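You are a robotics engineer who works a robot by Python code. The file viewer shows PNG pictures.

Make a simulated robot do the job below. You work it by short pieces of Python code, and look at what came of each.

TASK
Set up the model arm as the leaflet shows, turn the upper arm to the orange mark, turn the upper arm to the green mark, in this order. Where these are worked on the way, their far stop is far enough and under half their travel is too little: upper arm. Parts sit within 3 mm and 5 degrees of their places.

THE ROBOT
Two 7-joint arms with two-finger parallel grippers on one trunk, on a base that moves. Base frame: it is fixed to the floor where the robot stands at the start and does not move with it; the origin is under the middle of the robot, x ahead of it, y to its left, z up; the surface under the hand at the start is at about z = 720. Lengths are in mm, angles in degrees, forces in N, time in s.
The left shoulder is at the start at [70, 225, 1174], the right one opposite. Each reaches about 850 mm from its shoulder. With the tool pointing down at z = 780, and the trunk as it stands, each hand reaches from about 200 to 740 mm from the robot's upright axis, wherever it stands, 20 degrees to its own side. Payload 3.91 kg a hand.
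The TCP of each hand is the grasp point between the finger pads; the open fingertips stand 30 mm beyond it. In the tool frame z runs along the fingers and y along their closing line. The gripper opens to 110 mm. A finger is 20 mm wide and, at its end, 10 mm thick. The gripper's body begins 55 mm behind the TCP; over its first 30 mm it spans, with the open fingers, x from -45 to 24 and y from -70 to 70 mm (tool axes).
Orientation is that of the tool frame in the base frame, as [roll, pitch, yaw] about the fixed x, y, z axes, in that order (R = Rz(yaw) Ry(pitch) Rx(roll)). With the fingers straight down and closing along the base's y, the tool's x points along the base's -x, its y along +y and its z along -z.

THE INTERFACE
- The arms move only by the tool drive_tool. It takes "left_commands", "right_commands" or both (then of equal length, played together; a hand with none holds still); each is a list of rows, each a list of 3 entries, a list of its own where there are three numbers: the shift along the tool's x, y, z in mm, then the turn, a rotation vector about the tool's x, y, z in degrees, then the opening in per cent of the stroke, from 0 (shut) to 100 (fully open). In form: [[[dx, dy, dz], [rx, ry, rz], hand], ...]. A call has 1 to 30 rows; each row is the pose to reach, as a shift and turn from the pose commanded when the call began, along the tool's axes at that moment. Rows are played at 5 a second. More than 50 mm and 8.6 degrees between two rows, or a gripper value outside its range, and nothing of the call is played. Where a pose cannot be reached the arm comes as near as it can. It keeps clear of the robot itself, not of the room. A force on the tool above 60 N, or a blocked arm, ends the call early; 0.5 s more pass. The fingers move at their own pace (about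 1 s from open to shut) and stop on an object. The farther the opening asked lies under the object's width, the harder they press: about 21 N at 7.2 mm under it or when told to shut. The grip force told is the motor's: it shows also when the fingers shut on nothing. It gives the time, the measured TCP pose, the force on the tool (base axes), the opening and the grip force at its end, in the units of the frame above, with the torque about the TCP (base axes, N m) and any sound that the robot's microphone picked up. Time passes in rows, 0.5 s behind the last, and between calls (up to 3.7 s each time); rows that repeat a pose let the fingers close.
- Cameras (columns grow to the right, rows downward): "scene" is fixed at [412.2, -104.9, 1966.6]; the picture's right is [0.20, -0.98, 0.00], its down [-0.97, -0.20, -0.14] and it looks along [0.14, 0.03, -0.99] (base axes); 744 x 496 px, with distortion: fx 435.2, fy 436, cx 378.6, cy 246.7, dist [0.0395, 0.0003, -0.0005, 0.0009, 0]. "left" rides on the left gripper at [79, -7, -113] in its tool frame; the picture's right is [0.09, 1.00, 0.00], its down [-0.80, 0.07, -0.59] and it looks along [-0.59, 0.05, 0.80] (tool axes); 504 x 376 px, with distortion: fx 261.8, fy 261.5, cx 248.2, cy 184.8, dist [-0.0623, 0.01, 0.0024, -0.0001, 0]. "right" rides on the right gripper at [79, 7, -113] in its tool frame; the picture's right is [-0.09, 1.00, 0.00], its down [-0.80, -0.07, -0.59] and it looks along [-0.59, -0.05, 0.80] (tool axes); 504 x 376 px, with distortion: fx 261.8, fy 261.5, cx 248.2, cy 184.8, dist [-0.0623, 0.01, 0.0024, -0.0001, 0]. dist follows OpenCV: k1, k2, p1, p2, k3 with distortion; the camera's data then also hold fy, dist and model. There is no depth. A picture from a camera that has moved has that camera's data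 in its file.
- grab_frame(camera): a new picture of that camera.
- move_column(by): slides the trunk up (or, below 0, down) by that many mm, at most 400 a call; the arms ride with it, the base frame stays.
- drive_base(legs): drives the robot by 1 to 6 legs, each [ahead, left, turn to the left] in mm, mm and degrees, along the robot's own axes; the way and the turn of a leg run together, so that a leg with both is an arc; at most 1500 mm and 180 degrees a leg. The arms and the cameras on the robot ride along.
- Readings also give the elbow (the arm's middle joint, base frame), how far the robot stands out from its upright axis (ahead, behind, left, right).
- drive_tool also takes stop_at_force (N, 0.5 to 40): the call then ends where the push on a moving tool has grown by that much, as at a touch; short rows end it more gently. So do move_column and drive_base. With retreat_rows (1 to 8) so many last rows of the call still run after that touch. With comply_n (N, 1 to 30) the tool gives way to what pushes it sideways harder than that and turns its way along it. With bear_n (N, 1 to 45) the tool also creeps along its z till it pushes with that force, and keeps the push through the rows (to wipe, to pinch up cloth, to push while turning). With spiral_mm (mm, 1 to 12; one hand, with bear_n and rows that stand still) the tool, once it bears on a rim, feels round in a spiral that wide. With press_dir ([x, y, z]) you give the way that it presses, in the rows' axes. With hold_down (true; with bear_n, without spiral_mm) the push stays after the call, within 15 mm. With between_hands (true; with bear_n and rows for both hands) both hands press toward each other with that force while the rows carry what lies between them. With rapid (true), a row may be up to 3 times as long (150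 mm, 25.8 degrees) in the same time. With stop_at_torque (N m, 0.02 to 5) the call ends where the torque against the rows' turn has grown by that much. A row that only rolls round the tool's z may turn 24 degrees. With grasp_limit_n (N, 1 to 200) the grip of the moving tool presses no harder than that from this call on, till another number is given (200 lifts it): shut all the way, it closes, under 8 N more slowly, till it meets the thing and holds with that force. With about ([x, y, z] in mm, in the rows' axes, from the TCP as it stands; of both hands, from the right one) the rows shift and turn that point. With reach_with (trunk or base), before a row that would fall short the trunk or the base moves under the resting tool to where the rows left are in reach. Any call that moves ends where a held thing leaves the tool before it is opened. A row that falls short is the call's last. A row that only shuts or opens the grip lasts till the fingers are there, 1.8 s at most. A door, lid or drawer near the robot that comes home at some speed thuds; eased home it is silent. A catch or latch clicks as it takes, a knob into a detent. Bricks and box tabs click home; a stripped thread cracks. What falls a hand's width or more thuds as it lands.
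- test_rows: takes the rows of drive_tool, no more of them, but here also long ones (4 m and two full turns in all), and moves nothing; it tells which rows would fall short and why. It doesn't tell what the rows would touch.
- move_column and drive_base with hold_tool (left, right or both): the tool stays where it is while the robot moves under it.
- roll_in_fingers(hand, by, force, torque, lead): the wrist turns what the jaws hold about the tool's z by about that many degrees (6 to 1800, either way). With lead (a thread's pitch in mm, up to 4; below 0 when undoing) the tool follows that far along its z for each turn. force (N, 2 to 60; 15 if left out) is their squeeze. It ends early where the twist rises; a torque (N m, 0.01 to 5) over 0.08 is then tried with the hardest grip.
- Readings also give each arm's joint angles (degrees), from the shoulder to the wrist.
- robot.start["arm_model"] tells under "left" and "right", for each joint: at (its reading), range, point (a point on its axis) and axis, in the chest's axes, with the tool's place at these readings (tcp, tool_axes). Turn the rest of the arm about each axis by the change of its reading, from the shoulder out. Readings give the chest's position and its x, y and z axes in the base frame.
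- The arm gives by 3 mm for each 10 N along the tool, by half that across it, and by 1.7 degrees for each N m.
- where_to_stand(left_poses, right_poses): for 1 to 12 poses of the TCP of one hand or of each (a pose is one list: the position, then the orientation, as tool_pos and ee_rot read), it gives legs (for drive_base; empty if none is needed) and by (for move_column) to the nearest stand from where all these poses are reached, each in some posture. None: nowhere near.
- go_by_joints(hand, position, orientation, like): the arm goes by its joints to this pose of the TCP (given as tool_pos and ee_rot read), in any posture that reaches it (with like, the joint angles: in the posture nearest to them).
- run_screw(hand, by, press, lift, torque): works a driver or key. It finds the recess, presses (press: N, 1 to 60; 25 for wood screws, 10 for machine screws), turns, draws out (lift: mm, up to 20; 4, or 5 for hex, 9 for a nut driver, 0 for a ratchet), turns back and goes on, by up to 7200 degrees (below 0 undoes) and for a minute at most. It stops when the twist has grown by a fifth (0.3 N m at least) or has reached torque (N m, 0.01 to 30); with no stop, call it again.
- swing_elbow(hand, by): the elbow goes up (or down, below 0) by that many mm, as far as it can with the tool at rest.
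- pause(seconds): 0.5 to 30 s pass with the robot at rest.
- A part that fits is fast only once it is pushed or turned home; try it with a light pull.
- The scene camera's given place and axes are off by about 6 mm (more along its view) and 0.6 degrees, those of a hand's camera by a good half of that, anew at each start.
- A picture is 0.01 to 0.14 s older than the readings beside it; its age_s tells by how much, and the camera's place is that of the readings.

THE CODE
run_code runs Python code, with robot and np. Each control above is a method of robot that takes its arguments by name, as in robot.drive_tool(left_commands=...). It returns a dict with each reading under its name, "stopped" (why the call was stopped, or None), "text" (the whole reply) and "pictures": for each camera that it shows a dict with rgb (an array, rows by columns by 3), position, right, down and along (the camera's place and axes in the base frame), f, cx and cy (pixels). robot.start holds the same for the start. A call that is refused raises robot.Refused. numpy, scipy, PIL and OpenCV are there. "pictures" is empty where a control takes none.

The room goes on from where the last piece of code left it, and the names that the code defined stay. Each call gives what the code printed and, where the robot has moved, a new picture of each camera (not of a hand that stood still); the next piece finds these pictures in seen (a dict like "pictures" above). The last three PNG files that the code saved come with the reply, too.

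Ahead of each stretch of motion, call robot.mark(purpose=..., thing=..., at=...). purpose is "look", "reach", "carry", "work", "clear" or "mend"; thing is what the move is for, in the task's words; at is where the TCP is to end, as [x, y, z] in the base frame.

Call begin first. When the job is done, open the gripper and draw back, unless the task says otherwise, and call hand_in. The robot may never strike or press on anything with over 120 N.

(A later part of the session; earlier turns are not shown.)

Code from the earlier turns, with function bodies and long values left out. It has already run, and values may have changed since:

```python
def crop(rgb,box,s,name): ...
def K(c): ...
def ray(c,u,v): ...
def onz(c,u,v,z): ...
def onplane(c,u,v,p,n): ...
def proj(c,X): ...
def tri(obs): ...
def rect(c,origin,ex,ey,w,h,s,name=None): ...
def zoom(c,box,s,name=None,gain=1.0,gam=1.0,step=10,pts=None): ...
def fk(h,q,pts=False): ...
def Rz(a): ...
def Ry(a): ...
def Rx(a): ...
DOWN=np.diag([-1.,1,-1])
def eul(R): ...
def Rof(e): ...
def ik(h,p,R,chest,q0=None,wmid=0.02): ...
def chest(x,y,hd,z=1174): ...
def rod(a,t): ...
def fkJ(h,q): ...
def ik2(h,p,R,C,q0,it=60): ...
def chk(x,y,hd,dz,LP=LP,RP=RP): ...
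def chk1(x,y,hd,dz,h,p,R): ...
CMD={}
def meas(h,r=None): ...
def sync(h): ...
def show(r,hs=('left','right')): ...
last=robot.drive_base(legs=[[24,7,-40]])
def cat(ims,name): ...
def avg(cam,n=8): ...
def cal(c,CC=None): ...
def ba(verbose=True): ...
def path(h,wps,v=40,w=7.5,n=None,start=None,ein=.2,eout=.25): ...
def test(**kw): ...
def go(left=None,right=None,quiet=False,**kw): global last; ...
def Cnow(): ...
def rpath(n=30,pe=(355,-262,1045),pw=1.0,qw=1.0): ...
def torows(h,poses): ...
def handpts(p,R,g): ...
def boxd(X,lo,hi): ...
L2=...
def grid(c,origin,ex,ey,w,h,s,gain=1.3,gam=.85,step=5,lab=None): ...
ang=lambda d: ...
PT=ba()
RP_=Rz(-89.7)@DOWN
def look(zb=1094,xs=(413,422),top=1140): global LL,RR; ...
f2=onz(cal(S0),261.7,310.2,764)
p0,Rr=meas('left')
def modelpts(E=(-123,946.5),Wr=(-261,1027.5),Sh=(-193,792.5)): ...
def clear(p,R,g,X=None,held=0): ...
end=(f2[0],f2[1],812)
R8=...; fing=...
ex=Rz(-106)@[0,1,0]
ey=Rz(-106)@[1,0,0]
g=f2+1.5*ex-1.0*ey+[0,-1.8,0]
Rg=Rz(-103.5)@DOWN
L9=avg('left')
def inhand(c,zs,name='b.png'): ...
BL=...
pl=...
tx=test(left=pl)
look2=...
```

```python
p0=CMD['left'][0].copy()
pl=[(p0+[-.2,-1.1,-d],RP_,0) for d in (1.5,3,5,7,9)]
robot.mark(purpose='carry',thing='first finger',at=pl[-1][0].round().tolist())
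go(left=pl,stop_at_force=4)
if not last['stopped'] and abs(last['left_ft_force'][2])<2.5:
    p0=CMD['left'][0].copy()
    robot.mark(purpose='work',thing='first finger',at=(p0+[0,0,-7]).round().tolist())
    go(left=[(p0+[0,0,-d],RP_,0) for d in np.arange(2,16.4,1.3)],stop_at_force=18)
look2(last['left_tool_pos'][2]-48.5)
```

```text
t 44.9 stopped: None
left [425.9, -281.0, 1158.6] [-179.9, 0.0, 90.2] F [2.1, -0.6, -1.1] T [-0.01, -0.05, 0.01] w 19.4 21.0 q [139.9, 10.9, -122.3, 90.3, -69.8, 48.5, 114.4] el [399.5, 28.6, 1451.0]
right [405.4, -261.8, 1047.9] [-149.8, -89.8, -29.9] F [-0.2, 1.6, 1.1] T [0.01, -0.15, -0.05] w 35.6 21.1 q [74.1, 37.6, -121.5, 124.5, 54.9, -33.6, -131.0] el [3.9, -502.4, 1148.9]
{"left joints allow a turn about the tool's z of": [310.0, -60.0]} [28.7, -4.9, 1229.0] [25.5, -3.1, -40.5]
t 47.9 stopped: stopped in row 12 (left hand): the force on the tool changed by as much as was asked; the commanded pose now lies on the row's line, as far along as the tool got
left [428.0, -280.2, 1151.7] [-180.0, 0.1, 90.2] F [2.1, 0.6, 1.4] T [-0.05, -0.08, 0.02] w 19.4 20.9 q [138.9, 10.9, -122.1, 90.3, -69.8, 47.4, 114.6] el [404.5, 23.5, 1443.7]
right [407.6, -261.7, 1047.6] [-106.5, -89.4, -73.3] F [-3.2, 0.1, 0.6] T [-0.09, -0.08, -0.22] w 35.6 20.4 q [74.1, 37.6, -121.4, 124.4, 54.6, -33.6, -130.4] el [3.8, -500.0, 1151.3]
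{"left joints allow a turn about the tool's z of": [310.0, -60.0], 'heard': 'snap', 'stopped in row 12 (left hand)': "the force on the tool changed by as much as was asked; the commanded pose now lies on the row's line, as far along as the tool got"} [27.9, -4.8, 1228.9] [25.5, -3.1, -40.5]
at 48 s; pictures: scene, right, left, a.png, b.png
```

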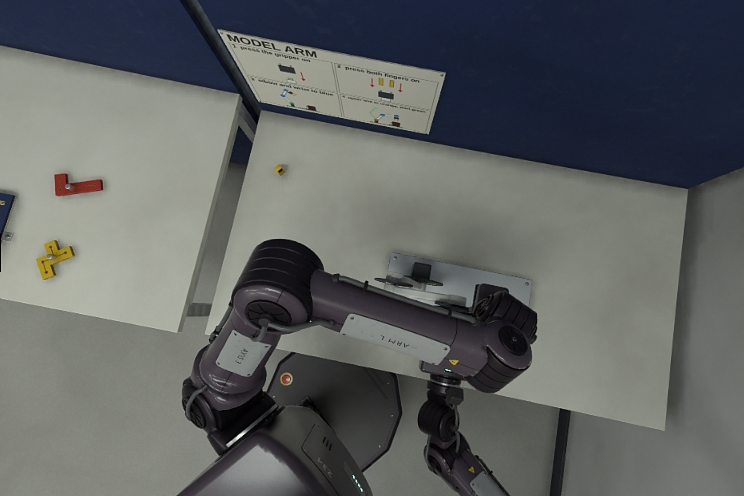

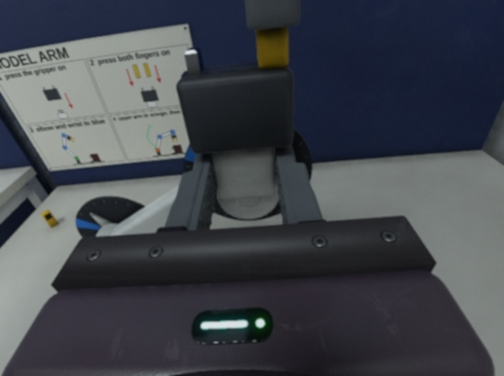

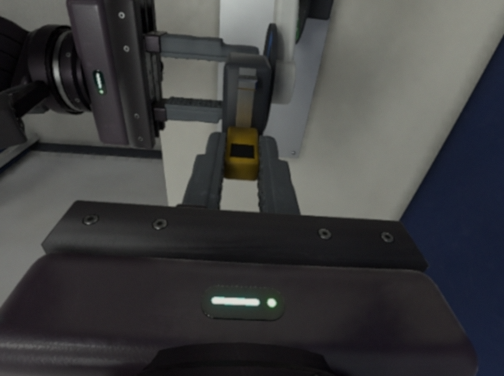

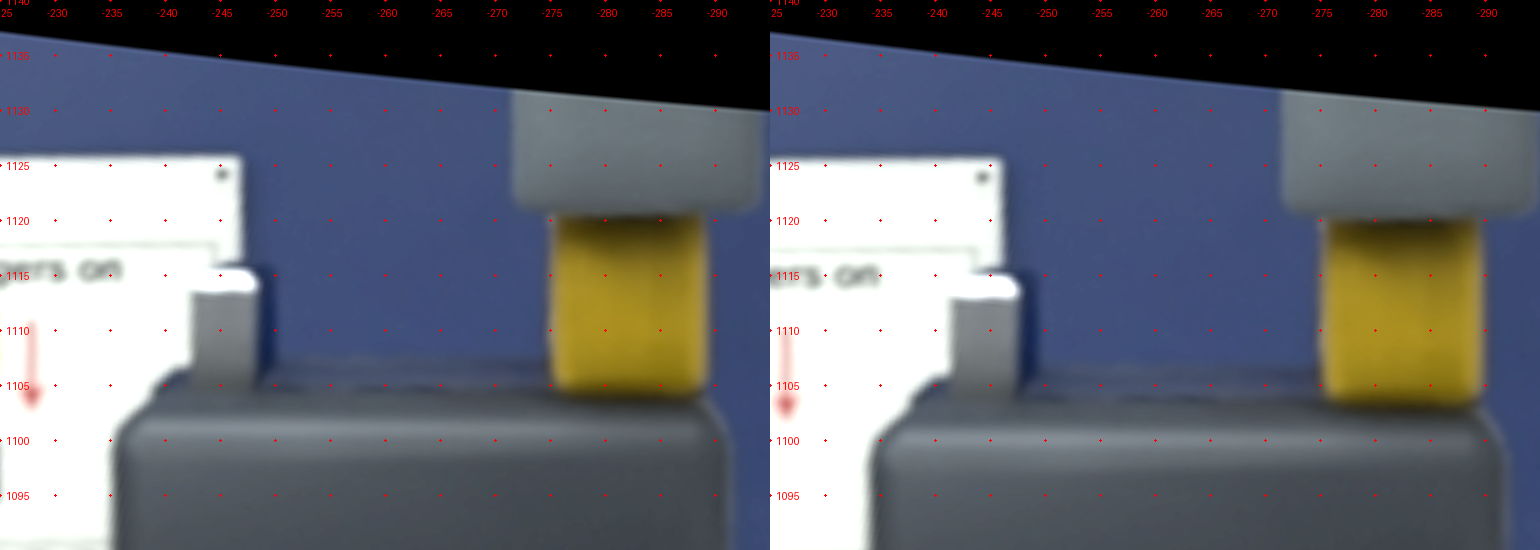

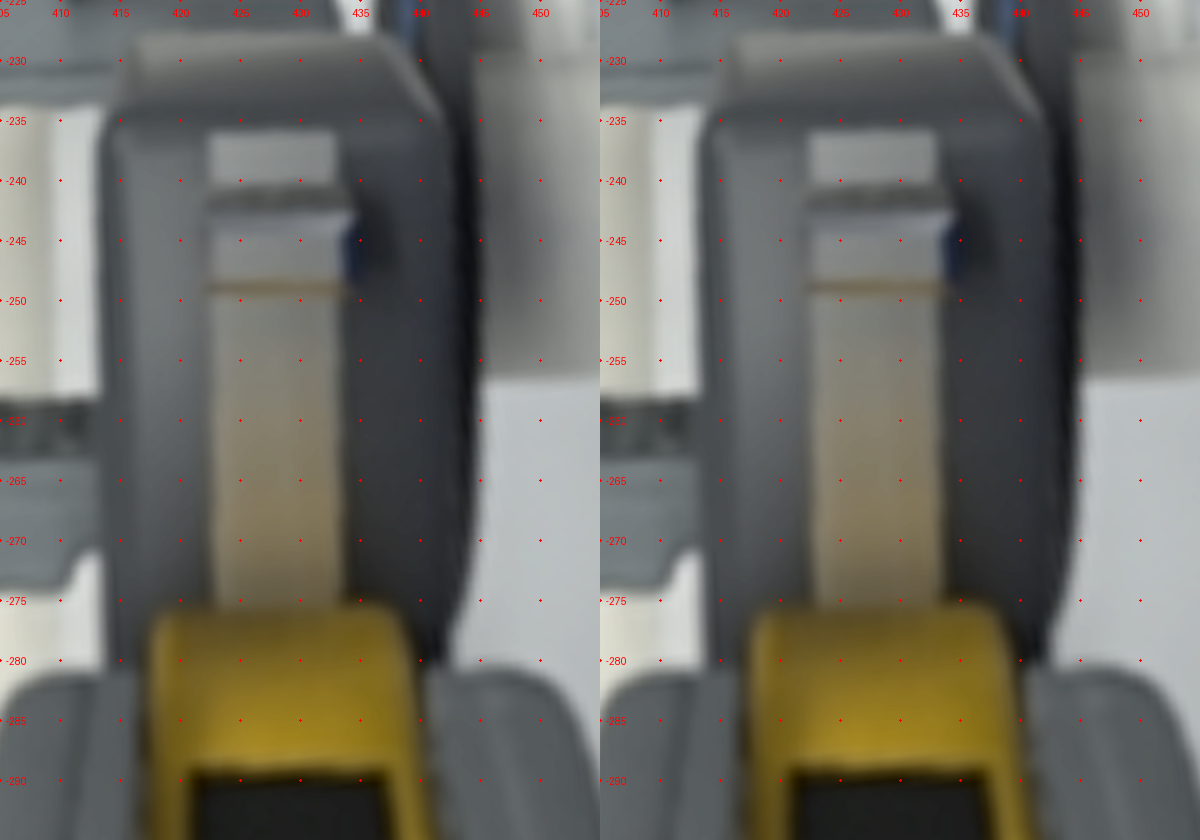

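```python
p0,Rr=CMD['left'];p0=p0.copy()
robot.mark(purpose='work',thing='first finger',at=(p0+[0,0,2]).round().tolist())
go(left=[(p0+[0,0,d],Rr,0) for d in (1,1.7,2.2)])
held=last['left_ft_force'][2]<-2.5 and last['left_tool_pos'][2]-p0[2]<1.2
print('held',held)
a=onz(cal(L2),382,166.5,721);b=onz(cal(L2),392.5,153.5,721);c_=onz(cal(L2),408,193.5,763);d_=onz(cal(L2),421.5,179.5,763)
y1=(ang(a-b)+ang(c_-d_))/2-90;print(ang(a-b),ang(c_-d_),y1)
f1=PT['f1top'].copy();Sx=avg('scene');print(onz(cal(Sx),277.3,167,764),f1)
MP=np.r_[modelpts(),BL,[(x,y,z) for x in(418,438) for y in(-274,-288) for z in(1125,1145)]]
pl=path('left',[(p0+[0,4,34],Rr,36),((500,-170,1150),Rz(-98)@DOWN,40),((640,70,960),Rz(-118)@DOWN,42),((f1[0]-15,f1[1]-25,835),Rz(y1+1)@DOWN,44),((f1[0],f1[1]-1,810),Rz(y1)@DOWN,44)],v=38,eout=.3,start=(CMD['left'][0],Rr,34))
tx=test(left=pl);print(len(pl),tx,[round(clear(*p)) for p in pl])
if held and tx.startswith('every'):
    robot.mark(purpose='clear',thing='first finger',at=CMD['left'][0].round().tolist())
    go(left=[(CMD['left'][0],CMD['left'][1],34)],quiet=True)
    robot.mark(purpose='reach',thing='second finger',at=pl[-1][0].round().tolist())
    go(left=pl)
    L10=avg('left');R10=avg('right')
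    fing(L10,f1,y1,(721,763))
```

```text
t 49.0 stopped: None
left [427.5, -281.7, 1155.1] [-180.0, 0.1, 90.2] F [3.0, 0.1, -0.2] T [0.06, -0.06, 0.01] w 19.4 21.0 q [139.2, 10.9, -122.0, 90.3, -70.0, 47.7, 114.4] el [404.2, 26.3, 1445.0]
right [407.6, -261.7, 1047.6] [-104.7, -89.5, -75.2] F [-0.7, 0.5, 0.7] T [0.24, 0.06, 0.26] w 35.6 20.8 q [74.0, 37.6, -121.4, 124.4, 54.7, -33.5, -130.5] el [7.1, -496.8, 1151.2]
{"left joints allow a turn about the tool's z of": [310.0, -60.0], 'heard': 'pop'} [28.0, -5.0, 1229.1] [25.5, -3.1, -40.5]
held False
-37.06106216158988 -38.17889844959696 -127.61998030559342
[743.88901758 264.81271955 764.        ] [743.65813276 264.18608861 764.2625644 ]
26 every row is in reach [9, 12, 8, 27, 33, 51, 81, 104, 89, 84, 89, 102, 123, 139, 157, 181, 209, 238, 267, 293, 316, 336, 353, 366, 375, 382]
at 49 s; pictures: scene
```

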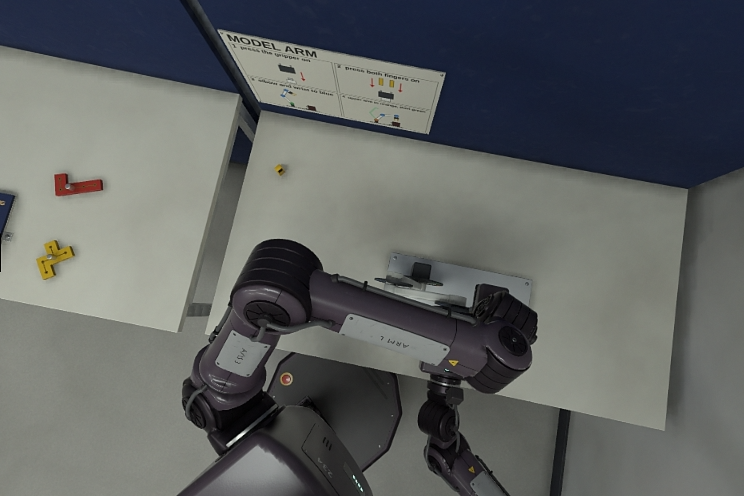

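```python
p0,Rr=CMD['left'];p0=p0.copy()
robot.mark(purpose='mend',thing='first finger',at=(p0+[0.5,0,11]).round().tolist())
go(left=[(p0+[0.5,0,d],Rr,0) for d in (3,8,11)])
look2(last['left_tool_pos'][2]-48.5)
```

```text
t 50.7 stopped: None
left [428.0, -280.2, 1166.3] [-179.7, -0.1, 90.0] F [-0.2, -0.4, -1.0] T [-0.01, 0.0, -0.02] w 19.4 21.4 q [140.3, 10.7, -122.2, 89.1, -71.2, 49.4, 112.8] el [398.2, 28.1, 1453.5]
right [407.6, -261.7, 1047.5] [-101.5, -89.6, -78.2] F [-2.4, 0.7, 2.6] T [-0.09, -0.16, -0.23] w 35.6 21.1 q [74.0, 37.6, -121.4, 124.3, 54.6, -33.5, -130.5] el [7.1, -496.8, 1151.2]
{"left joints allow a turn about the tool's z of": [310.0, -60.0]} [28.1, -5.3, 1228.5] [25.5, -3.1, -40.5]
at 51 s; pictures: scene, right, left, a.png, b.png
```

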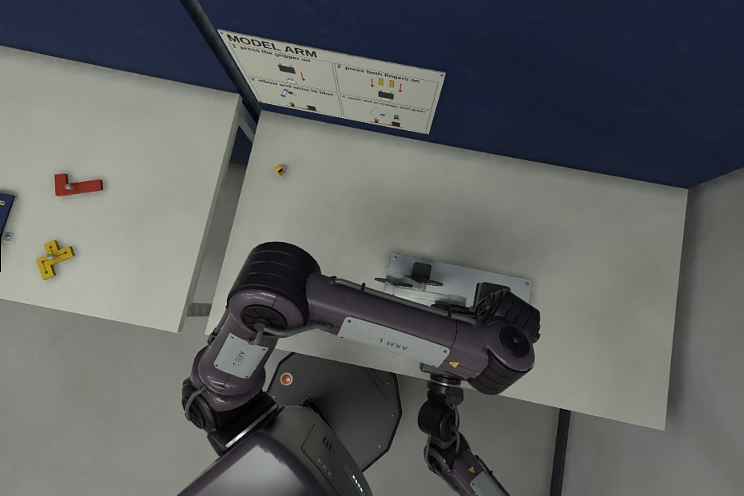

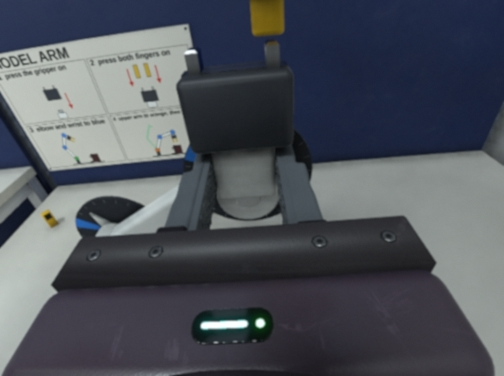

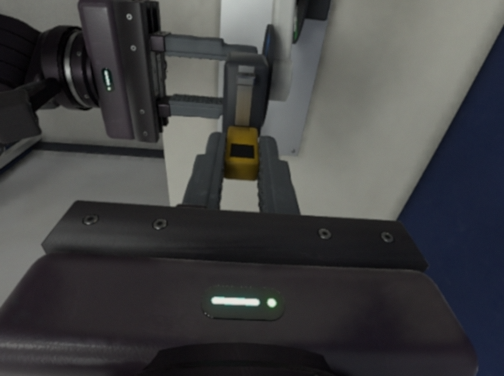

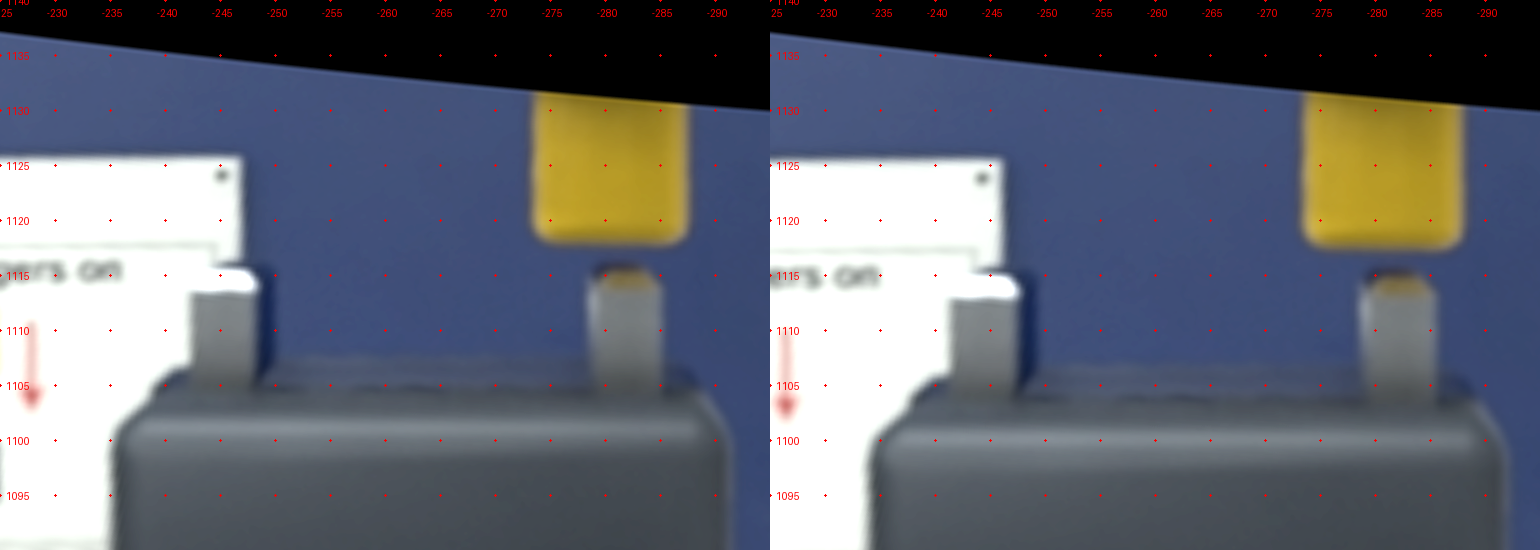

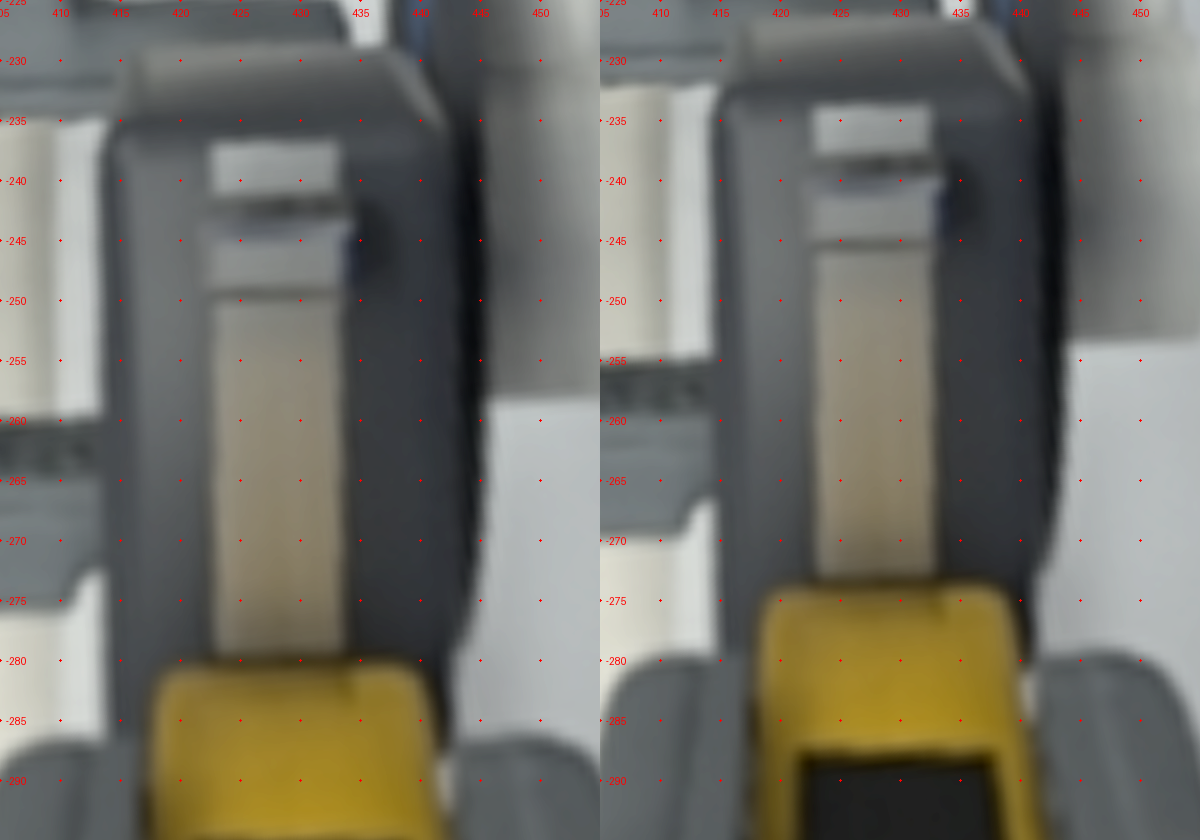

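```python
p0,Rr=CMD['left'];p0=p0.copy()
pl=[(p0+[0,-1.3,-d],Rr,0) for d in (1,3,5.5,8)]
robot.mark(purpose='work',thing='first finger',at=(p0+[0,-1.3,-15]).round().tolist())
go(left=pl,stop_at_force=4)
if not last['stopped'] and abs(last['left_ft_force'][2])<2.5:
    p0=CMD['left'][0].copy()
    go(left=[(p0+[0,0,-d],Rr,0) for d in np.arange(2,19,1.3)],stop_at_force=22)
look2(last['left_tool_pos'][2]-48.5)
```

```text
t 51.8 stopped: None
left [426.9, -281.0, 1159.1] [-179.8, -0.1, 90.2] F [-0.3, 0.4, -0.1] T [0.01, 0.01, -0.01] w 19.4 21.5 q [139.2, 10.8, -122.0, 89.5, -70.6, 48.3, 113.5] el [404.3, 25.6, 1446.4]
right [407.7, -261.8, 1047.5] [-101.4, -89.6, -78.2] F [-0.7, 0.8, 1.6] T [0.11, 0.14, 0.37] w 35.6 20.4 q [74.0, 37.5, -121.4, 124.3, 54.6, -33.5, -130.5] el [7.1, -496.8, 1151.2]
{"left joints allow a turn about the tool's z of": [310.0, -60.0]} [28.1, -5.4, 1228.5] [25.5, -3.1, -40.5]
t 55.0 stopped: stopped in row 13 (left hand): the force on the tool changed by as much as was asked; the commanded pose now lies on the row's line, as far along as the tool got
left [427.1, -282.2, 1152.7] [180.0, 0.3, 90.3] F [1.1, -2.2, 2.2] T [-0.08, -0.01, 0.01] w 19.4 21.7 q [138.3, 11.5, -121.2, 90.3, -70.4, 46.6, 114.4] el [403.3, 26.6, 1443.8]
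right [407.7, -262.1, 1047.4] [-90.7, -89.3, -89.0] F [-0.1, 0.4, 1.1] T [0.2, 0.06, 0.25] w 35.6 20.7 q [73.9, 37.5, -121.3, 124.2, 54.7, -33.5, -130.3] el [3.9, -501.2, 1147.9]
{"left joints allow a turn about the tool's z of": [310.0, -60.0], 'heard': 'snap', 'stopped in row 13 (left hand)': "the force on the tool changed by as much as was asked; the commanded pose now lies on the row's line, as far along as the tool got"} [27.9, -5.5, 1228.2] [25.5, -3.1, -40.5]
at 55 s; pictures: scene, right, left, a.png, b.png
```

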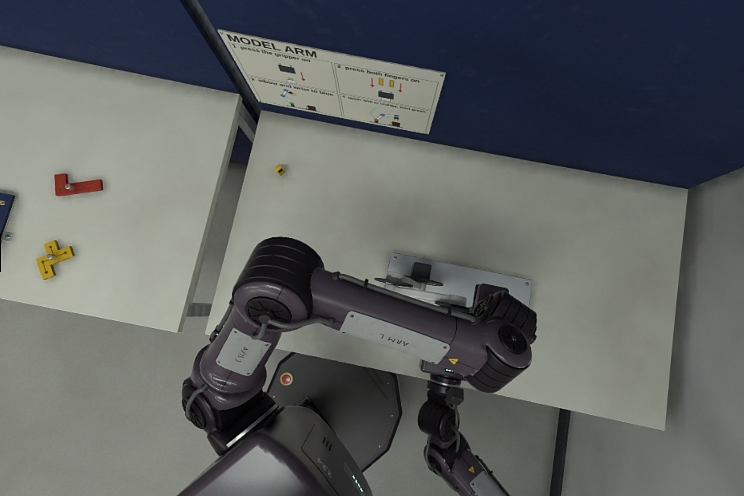

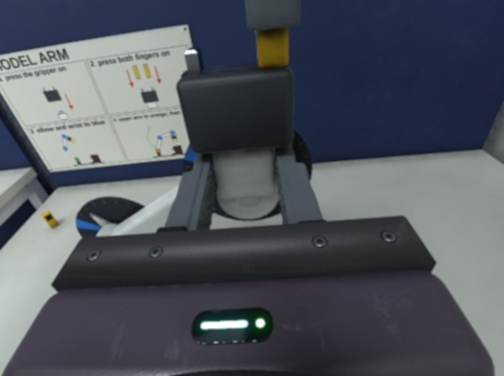

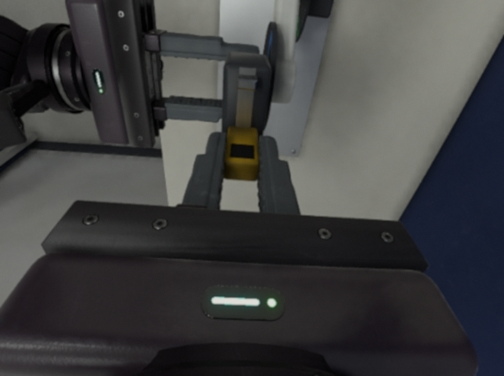

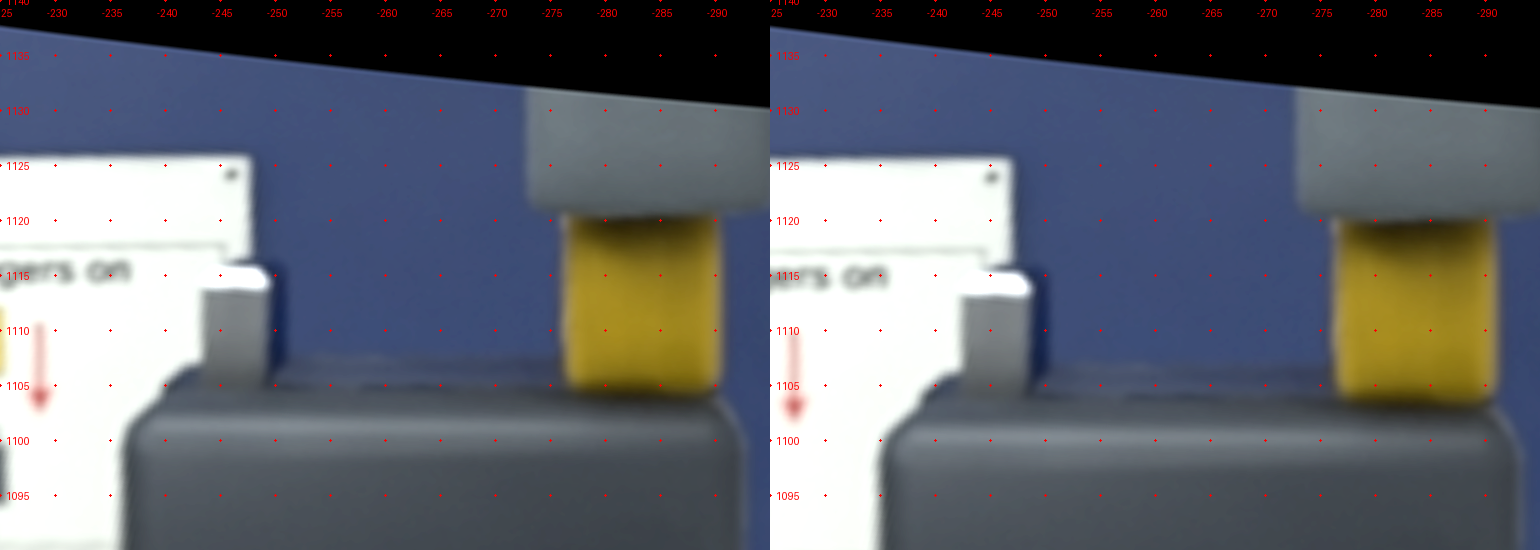

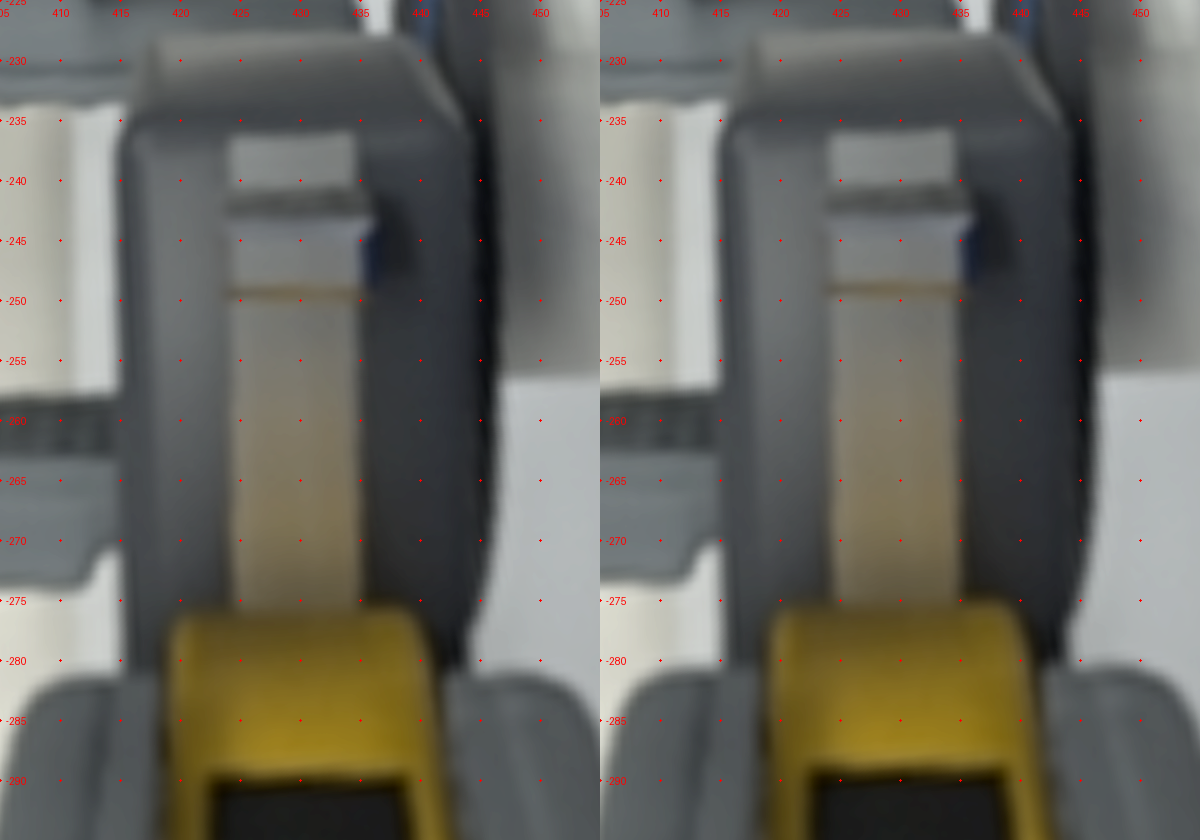

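```python
p0,Rr=CMD['left'];p0=p0.copy()
robot.mark(purpose='work',thing='first finger',at=(p0+[0,0,2]).round().tolist())
go(left=[(p0+[0,0,d],Rr,0) for d in (.7,1.2,1.6,2.0)])
R7=avg('right')
cat([grid(c,(418,-225,1135),(0,-1,0),(0,0,-1),75,45,10,gain=1.6) for c in (RR,R7)],'a.png')
```

```text
t 55.9 stopped: None
left [427.2, -282.3, 1152.7] [180.0, 0.2, 90.3] F [-0.2, -1.4, -5.1] T [-0.25, -0.01, -0.03] w 19.4 20.9 q [138.3, 11.3, -121.3, 90.2, -70.5, 46.7, 114.2] el [407.4, 23.4, 1443.9]
right [407.7, -262.1, 1047.4] [-90.4, -89.4, -89.3] F [-2.0, 2.0, 2.5] T [-0.06, -0.18, -0.31] w 35.6 20.7 q [73.9, 37.6, -121.4, 124.3, 54.7, -33.4, -130.3] el [3.9, -501.2, 1147.9]
{"left joints allow a turn about the tool's z of": [310.0, -60.0]} [28.2, -5.7, 1228.4] [25.5, -3.1, -40.5]
at 56 s; pictures: scene, a.png
```

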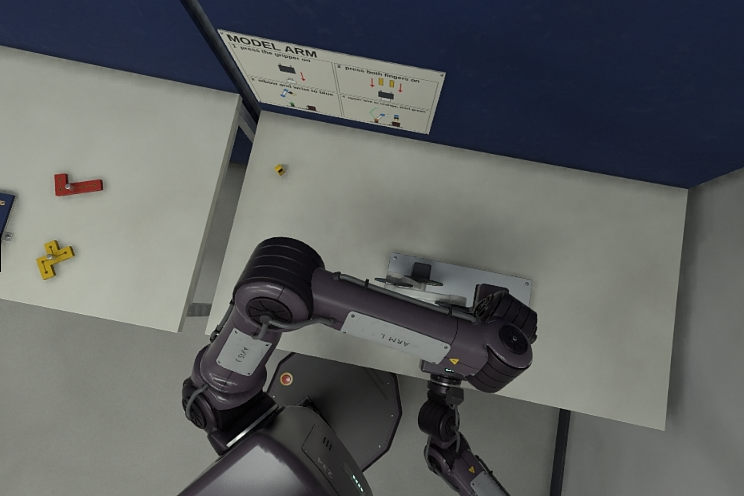

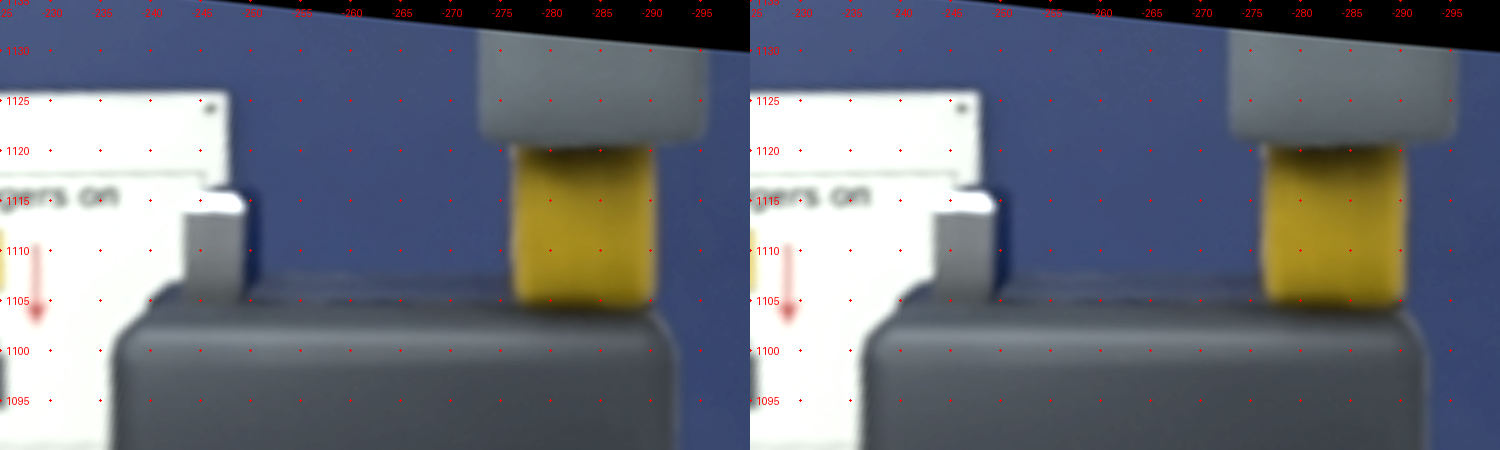

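```python
p1=p0+[0,0,1]
pl=path('left',[(p0+[0,3,36],Rr,36),((500,-170,1150),Rz(-98)@DOWN,40),((640,70,960),Rz(-118)@DOWN,42),((f1[0]-15,f1[1]-25,835),Rz(y1+1)@DOWN,44),((f1[0],f1[1]-1,810),Rz(y1)@DOWN,44)],v=38,eout=.3,start=(CMD['left'][0],Rr,34))
tx=test(left=pl);print(len(pl),tx)
if tx.startswith('every'):
    robot.mark(purpose='clear',thing='first finger',at=CMD['left'][0].round().tolist())
    go(left=[(CMD['left'][0],CMD['left'][1],34)])
    robot.mark(purpose='reach',thing='second finger',at=pl[-1][0].round().tolist())
    go(left=pl)
    L10=avg('left');R10=avg('right')
    fing(L10,f1,y1,(721,763))
```

```text
26 every row is in reach
t 57.5 stopped: None
left [427.9, -282.1, 1152.9] [-179.9, 0.3, 90.3] F [0.2, 0.0, -0.1] T [0.04, 0.02, -0.03] w 37.2 0.1 q [138.3, 11.3, -121.3, 90.0, -70.5, 46.8, 114.1] el [407.4, 23.4, 1443.9]
right [407.7, -262.1, 1047.3] [-86.4, -89.3, -93.4] F [-1.3, 0.7, 1.6] T [-0.02, -0.31, -0.19] w 35.6 21.1 q [73.9, 37.6, -121.4, 124.2, 54.7, -33.3, -130.2] el [3.9, -501.2, 1147.9]
{'left_mean force': [-0.35, -0.24, -0.77], 'right_mean force': [-0.81, 0.94, 2.06], "left joints allow a turn about the tool's z of": [310.0, -60.0]} [28.0, -5.3, 1228.5] [25.5, -3.1, -40.5]
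t 63.7 stopped: None
left [745.7, 267.3, 810.5] [-179.7, -0.3, 52.3] F [0.5, -0.3, 0.7] T [0.02, -0.03, 0.01] w 48.5 0.1 q [87.0, 73.5, -126.2, 52.3, -56.7, 21.6, -11.7] el [481.2, 274.0, 1209.6]
right [407.8, -261.9, 1047.3] [-89.3, -89.6, -90.5] F [-3.3, -2.3, 3.4] T [-0.13, -0.1, -0.19] w 35.6 21.1 q [74.2, 37.9, -121.4, 124.4, 54.5, -33.3, -130.1] el [3.3, -502.8, 1150.9]
{"left joints allow a turn about the tool's z of": [160.0, -200.0]} [28.4, -2.5, 1227.5] [25.5, -3.1, -40.5]
at 64 s; pictures: scene, left, b.png
```

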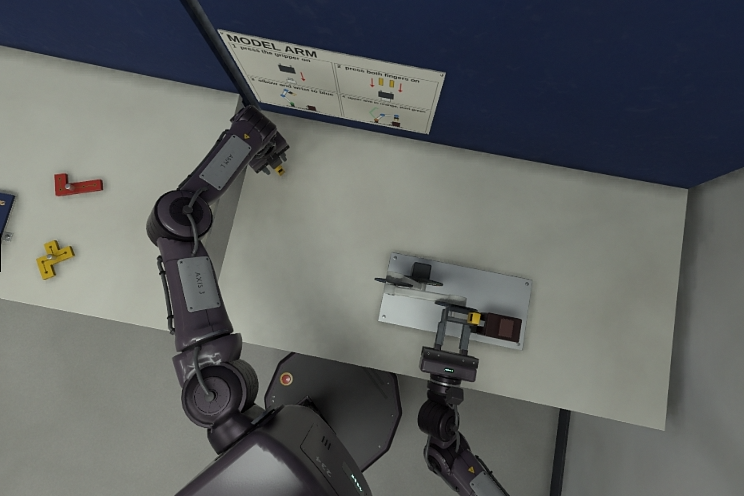

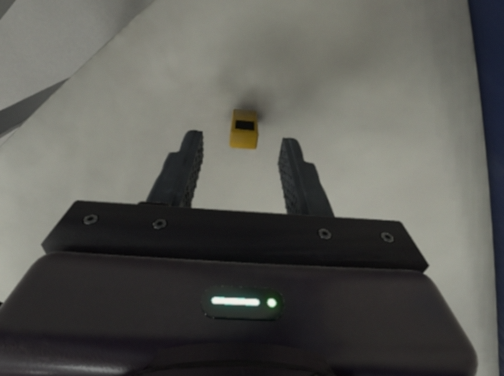

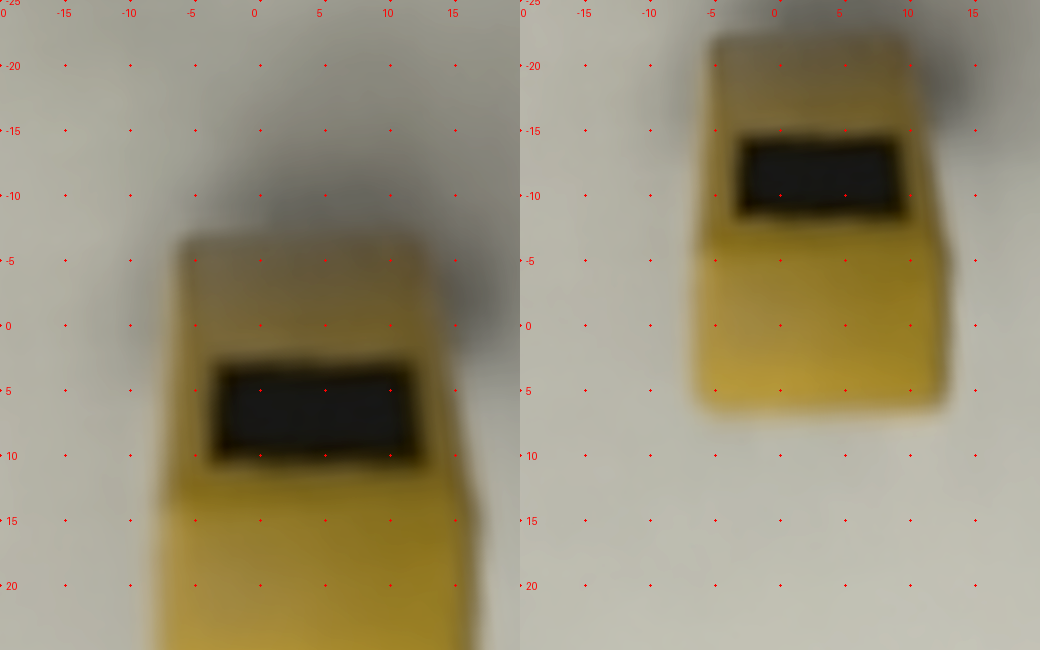

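```python
ex=Rz(y1)@[0,1,0];ey=Rz(y1)@[1,0,0]
g=f1+2.4*ex-[1.5,3.2,0];g[2]=768.5;Rg=Rz(y1+.2)@DOWN
pl=path('left',[(g,Rg,36)],v=12)+[(g,Rg,0)]
print(test(left=pl))
robot.mark(purpose='reach',thing='second finger',at=g.round().tolist())
go(left=pl)
L11=avg('left')
inhand(L11,(48,30,6))
R11=avg('right')
cat([grid(R11,(x,-225,1135),(0,-1,0),(0,0,-1),75,80,10,gain=1.6) for x in (413,422)],'a.png')
```

```text
every row is in reach
t 65.8 stopped: None
left [746.0, 261.1, 769.8] [-179.5, -0.1, 52.3] F [-0.3, -0.8, -0.2] T [-0.02, 0.02, -0.01] w 19.4 21.0 q [77.0, 68.0, -125.2, 46.6, -49.2, 26.0, -7.4] el [491.4, 254.0, 1186.2]
right [407.8, -261.8, 1047.3] [-89.5, -89.5, -90.4] F [-3.5, -2.4, 1.9] T [0.12, 0.06, 0.27] w 35.6 20.6 q [74.1, 37.9, -121.4, 124.4, 54.6, -33.3, -130.1] el [3.3, -502.8, 1150.9]
{"left joints allow a turn about the tool's z of": [170.0, -210.0]} [28.5, -2.5, 1227.5] [25.5, -3.1, -40.5]
at 66 s; pictures: scene, left, b.png, a.png
```

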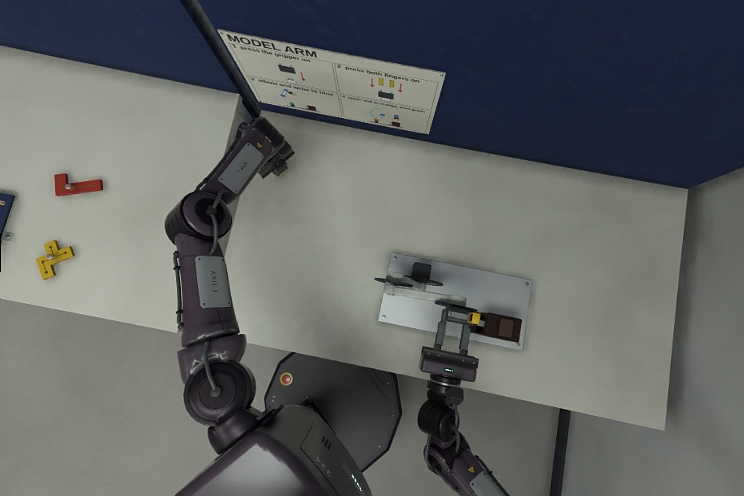

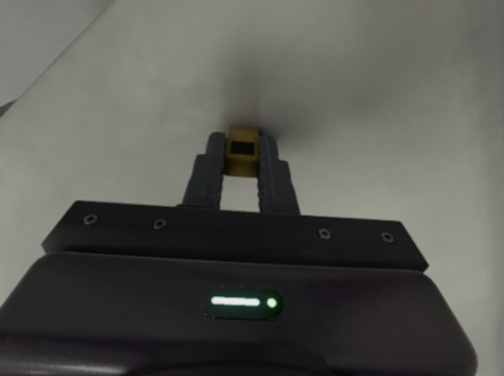

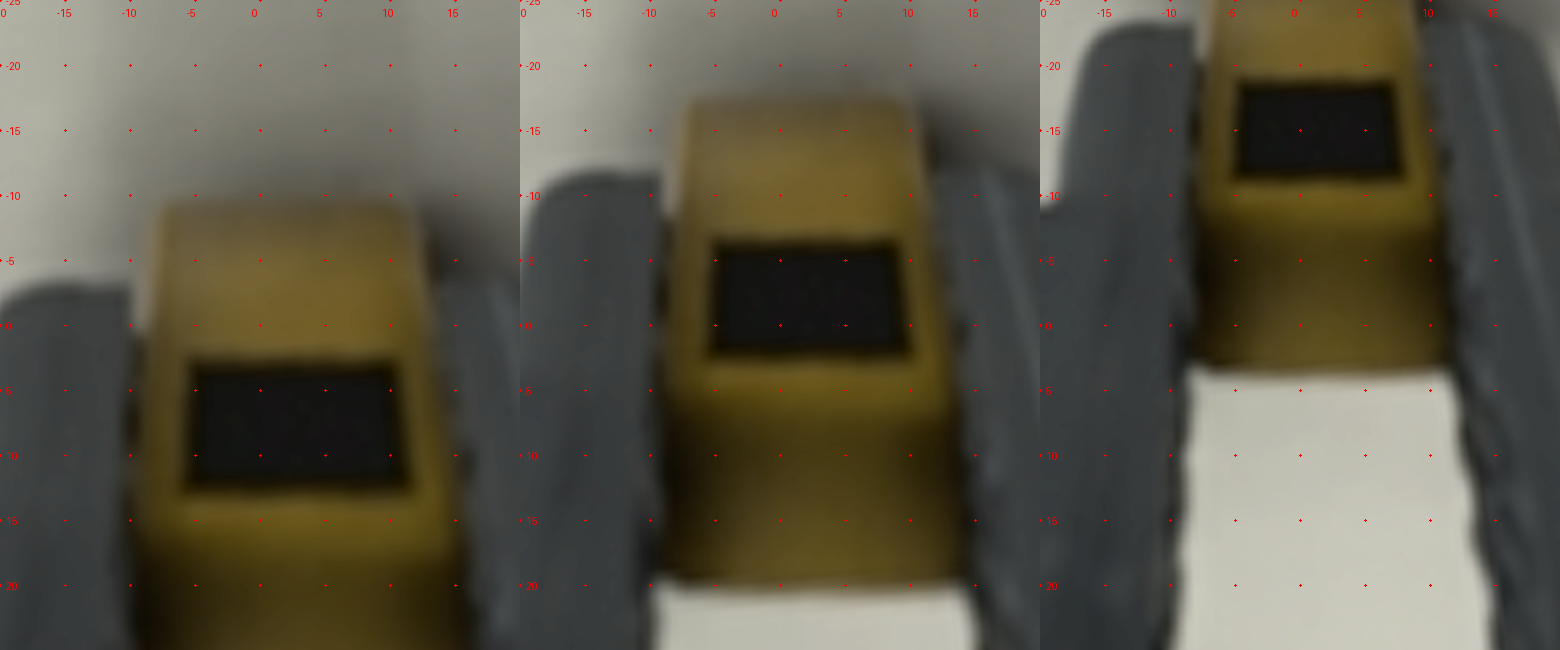

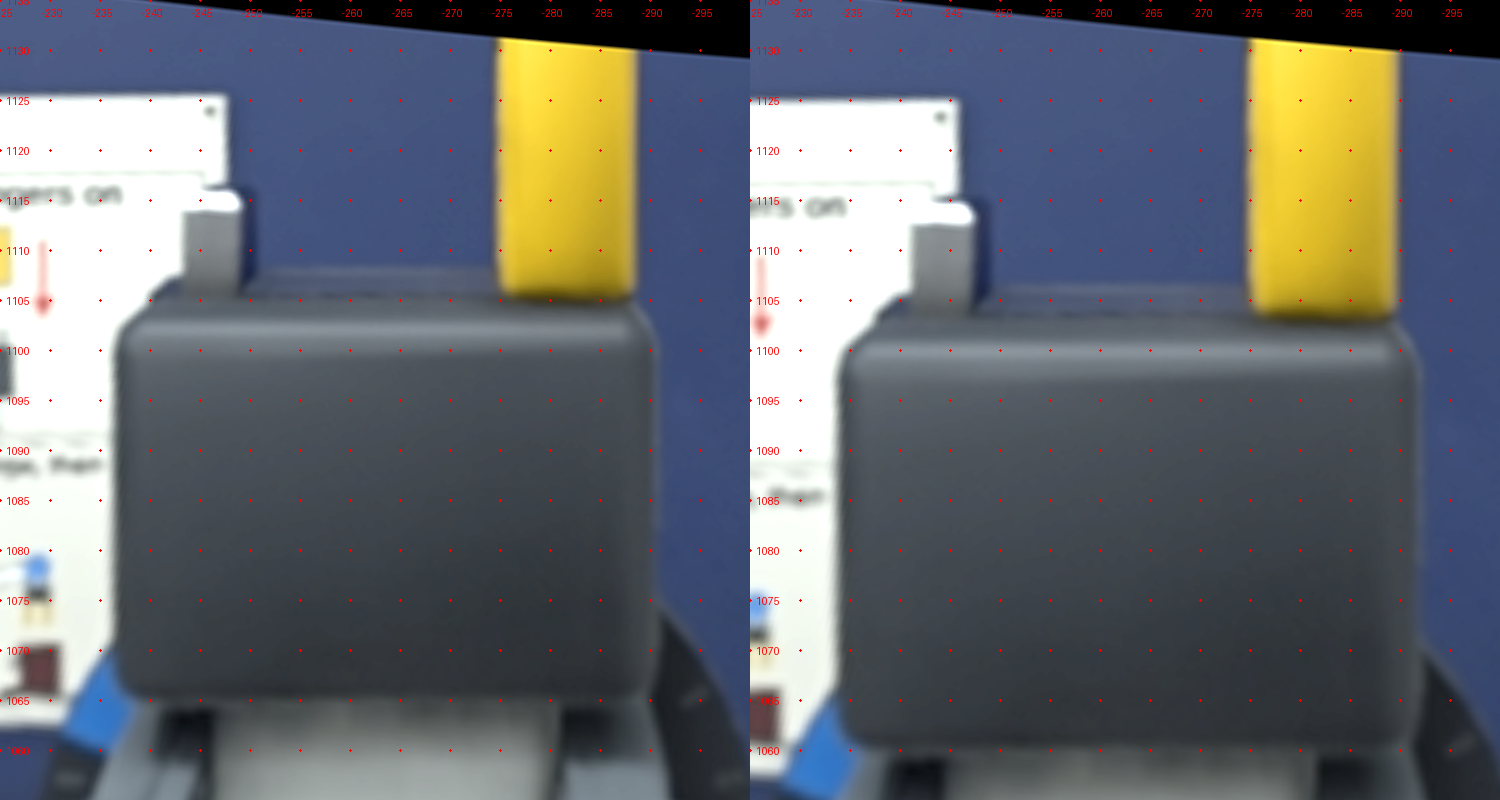

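```python
pl=path('left',[(g+[-6,-8,45],Rg,0),((640,70,970),Rz(-115)@DOWN,0),((510,-150,1150),Rz(-97)@DOWN,0),((445,-228,1182),Rz(-90.5)@DOWN,0),((428.6,-245.8,1169),RP_,0)],v=38,eout=.35)
tx=test(left=pl);print(len(pl),tx,[round(clear(*p,held=50)) for p in pl])
if tx.startswith('every') and min(clear(*p,held=50) for p in pl[:-3])>15 and len(pl)<=30:
    robot.mark(purpose='carry',thing='second finger',at=[429,-246,1169])
    go(left=pl)
    look2(last['left_tool_pos'][2]-49)
```

```text
26 every row is in reach [378, 374, 367, 352, 328, 298, 267, 236, 206, 178, 157, 143, 135, 116, 102, 94, 95, 103, 89, 66, 46, 33, 25, 17, 10, 5]
t 72.0 stopped: None
left [429.9, -244.8, 1167.9] [-179.9, -0.3, 90.1] F [-0.7, 0.5, 0.0] T [-0.03, 0.01, 0.02] w 19.3 20.7 q [142.1, 17.1, -120.7, 96.6, -73.1, 47.3, 113.2] el [411.8, 57.9, 1452.9]
right [408.0, -261.9, 1047.2] [-90.7, -89.4, -89.0] F [-0.8, 0.2, 1.1] T [0.01, -0.28, 0.02] w 35.6 20.7 q [73.9, 37.5, -121.4, 124.1, 54.8, -33.3, -130.2] el [3.9, -501.2, 1151.4]
{"left joints allow a turn about the tool's z of": [300.0, -60.0]} [27.8, -4.8, 1229.3] [25.5, -3.1, -40.5]
at 72 s; pictures: scene, left, a.png, b.png
```

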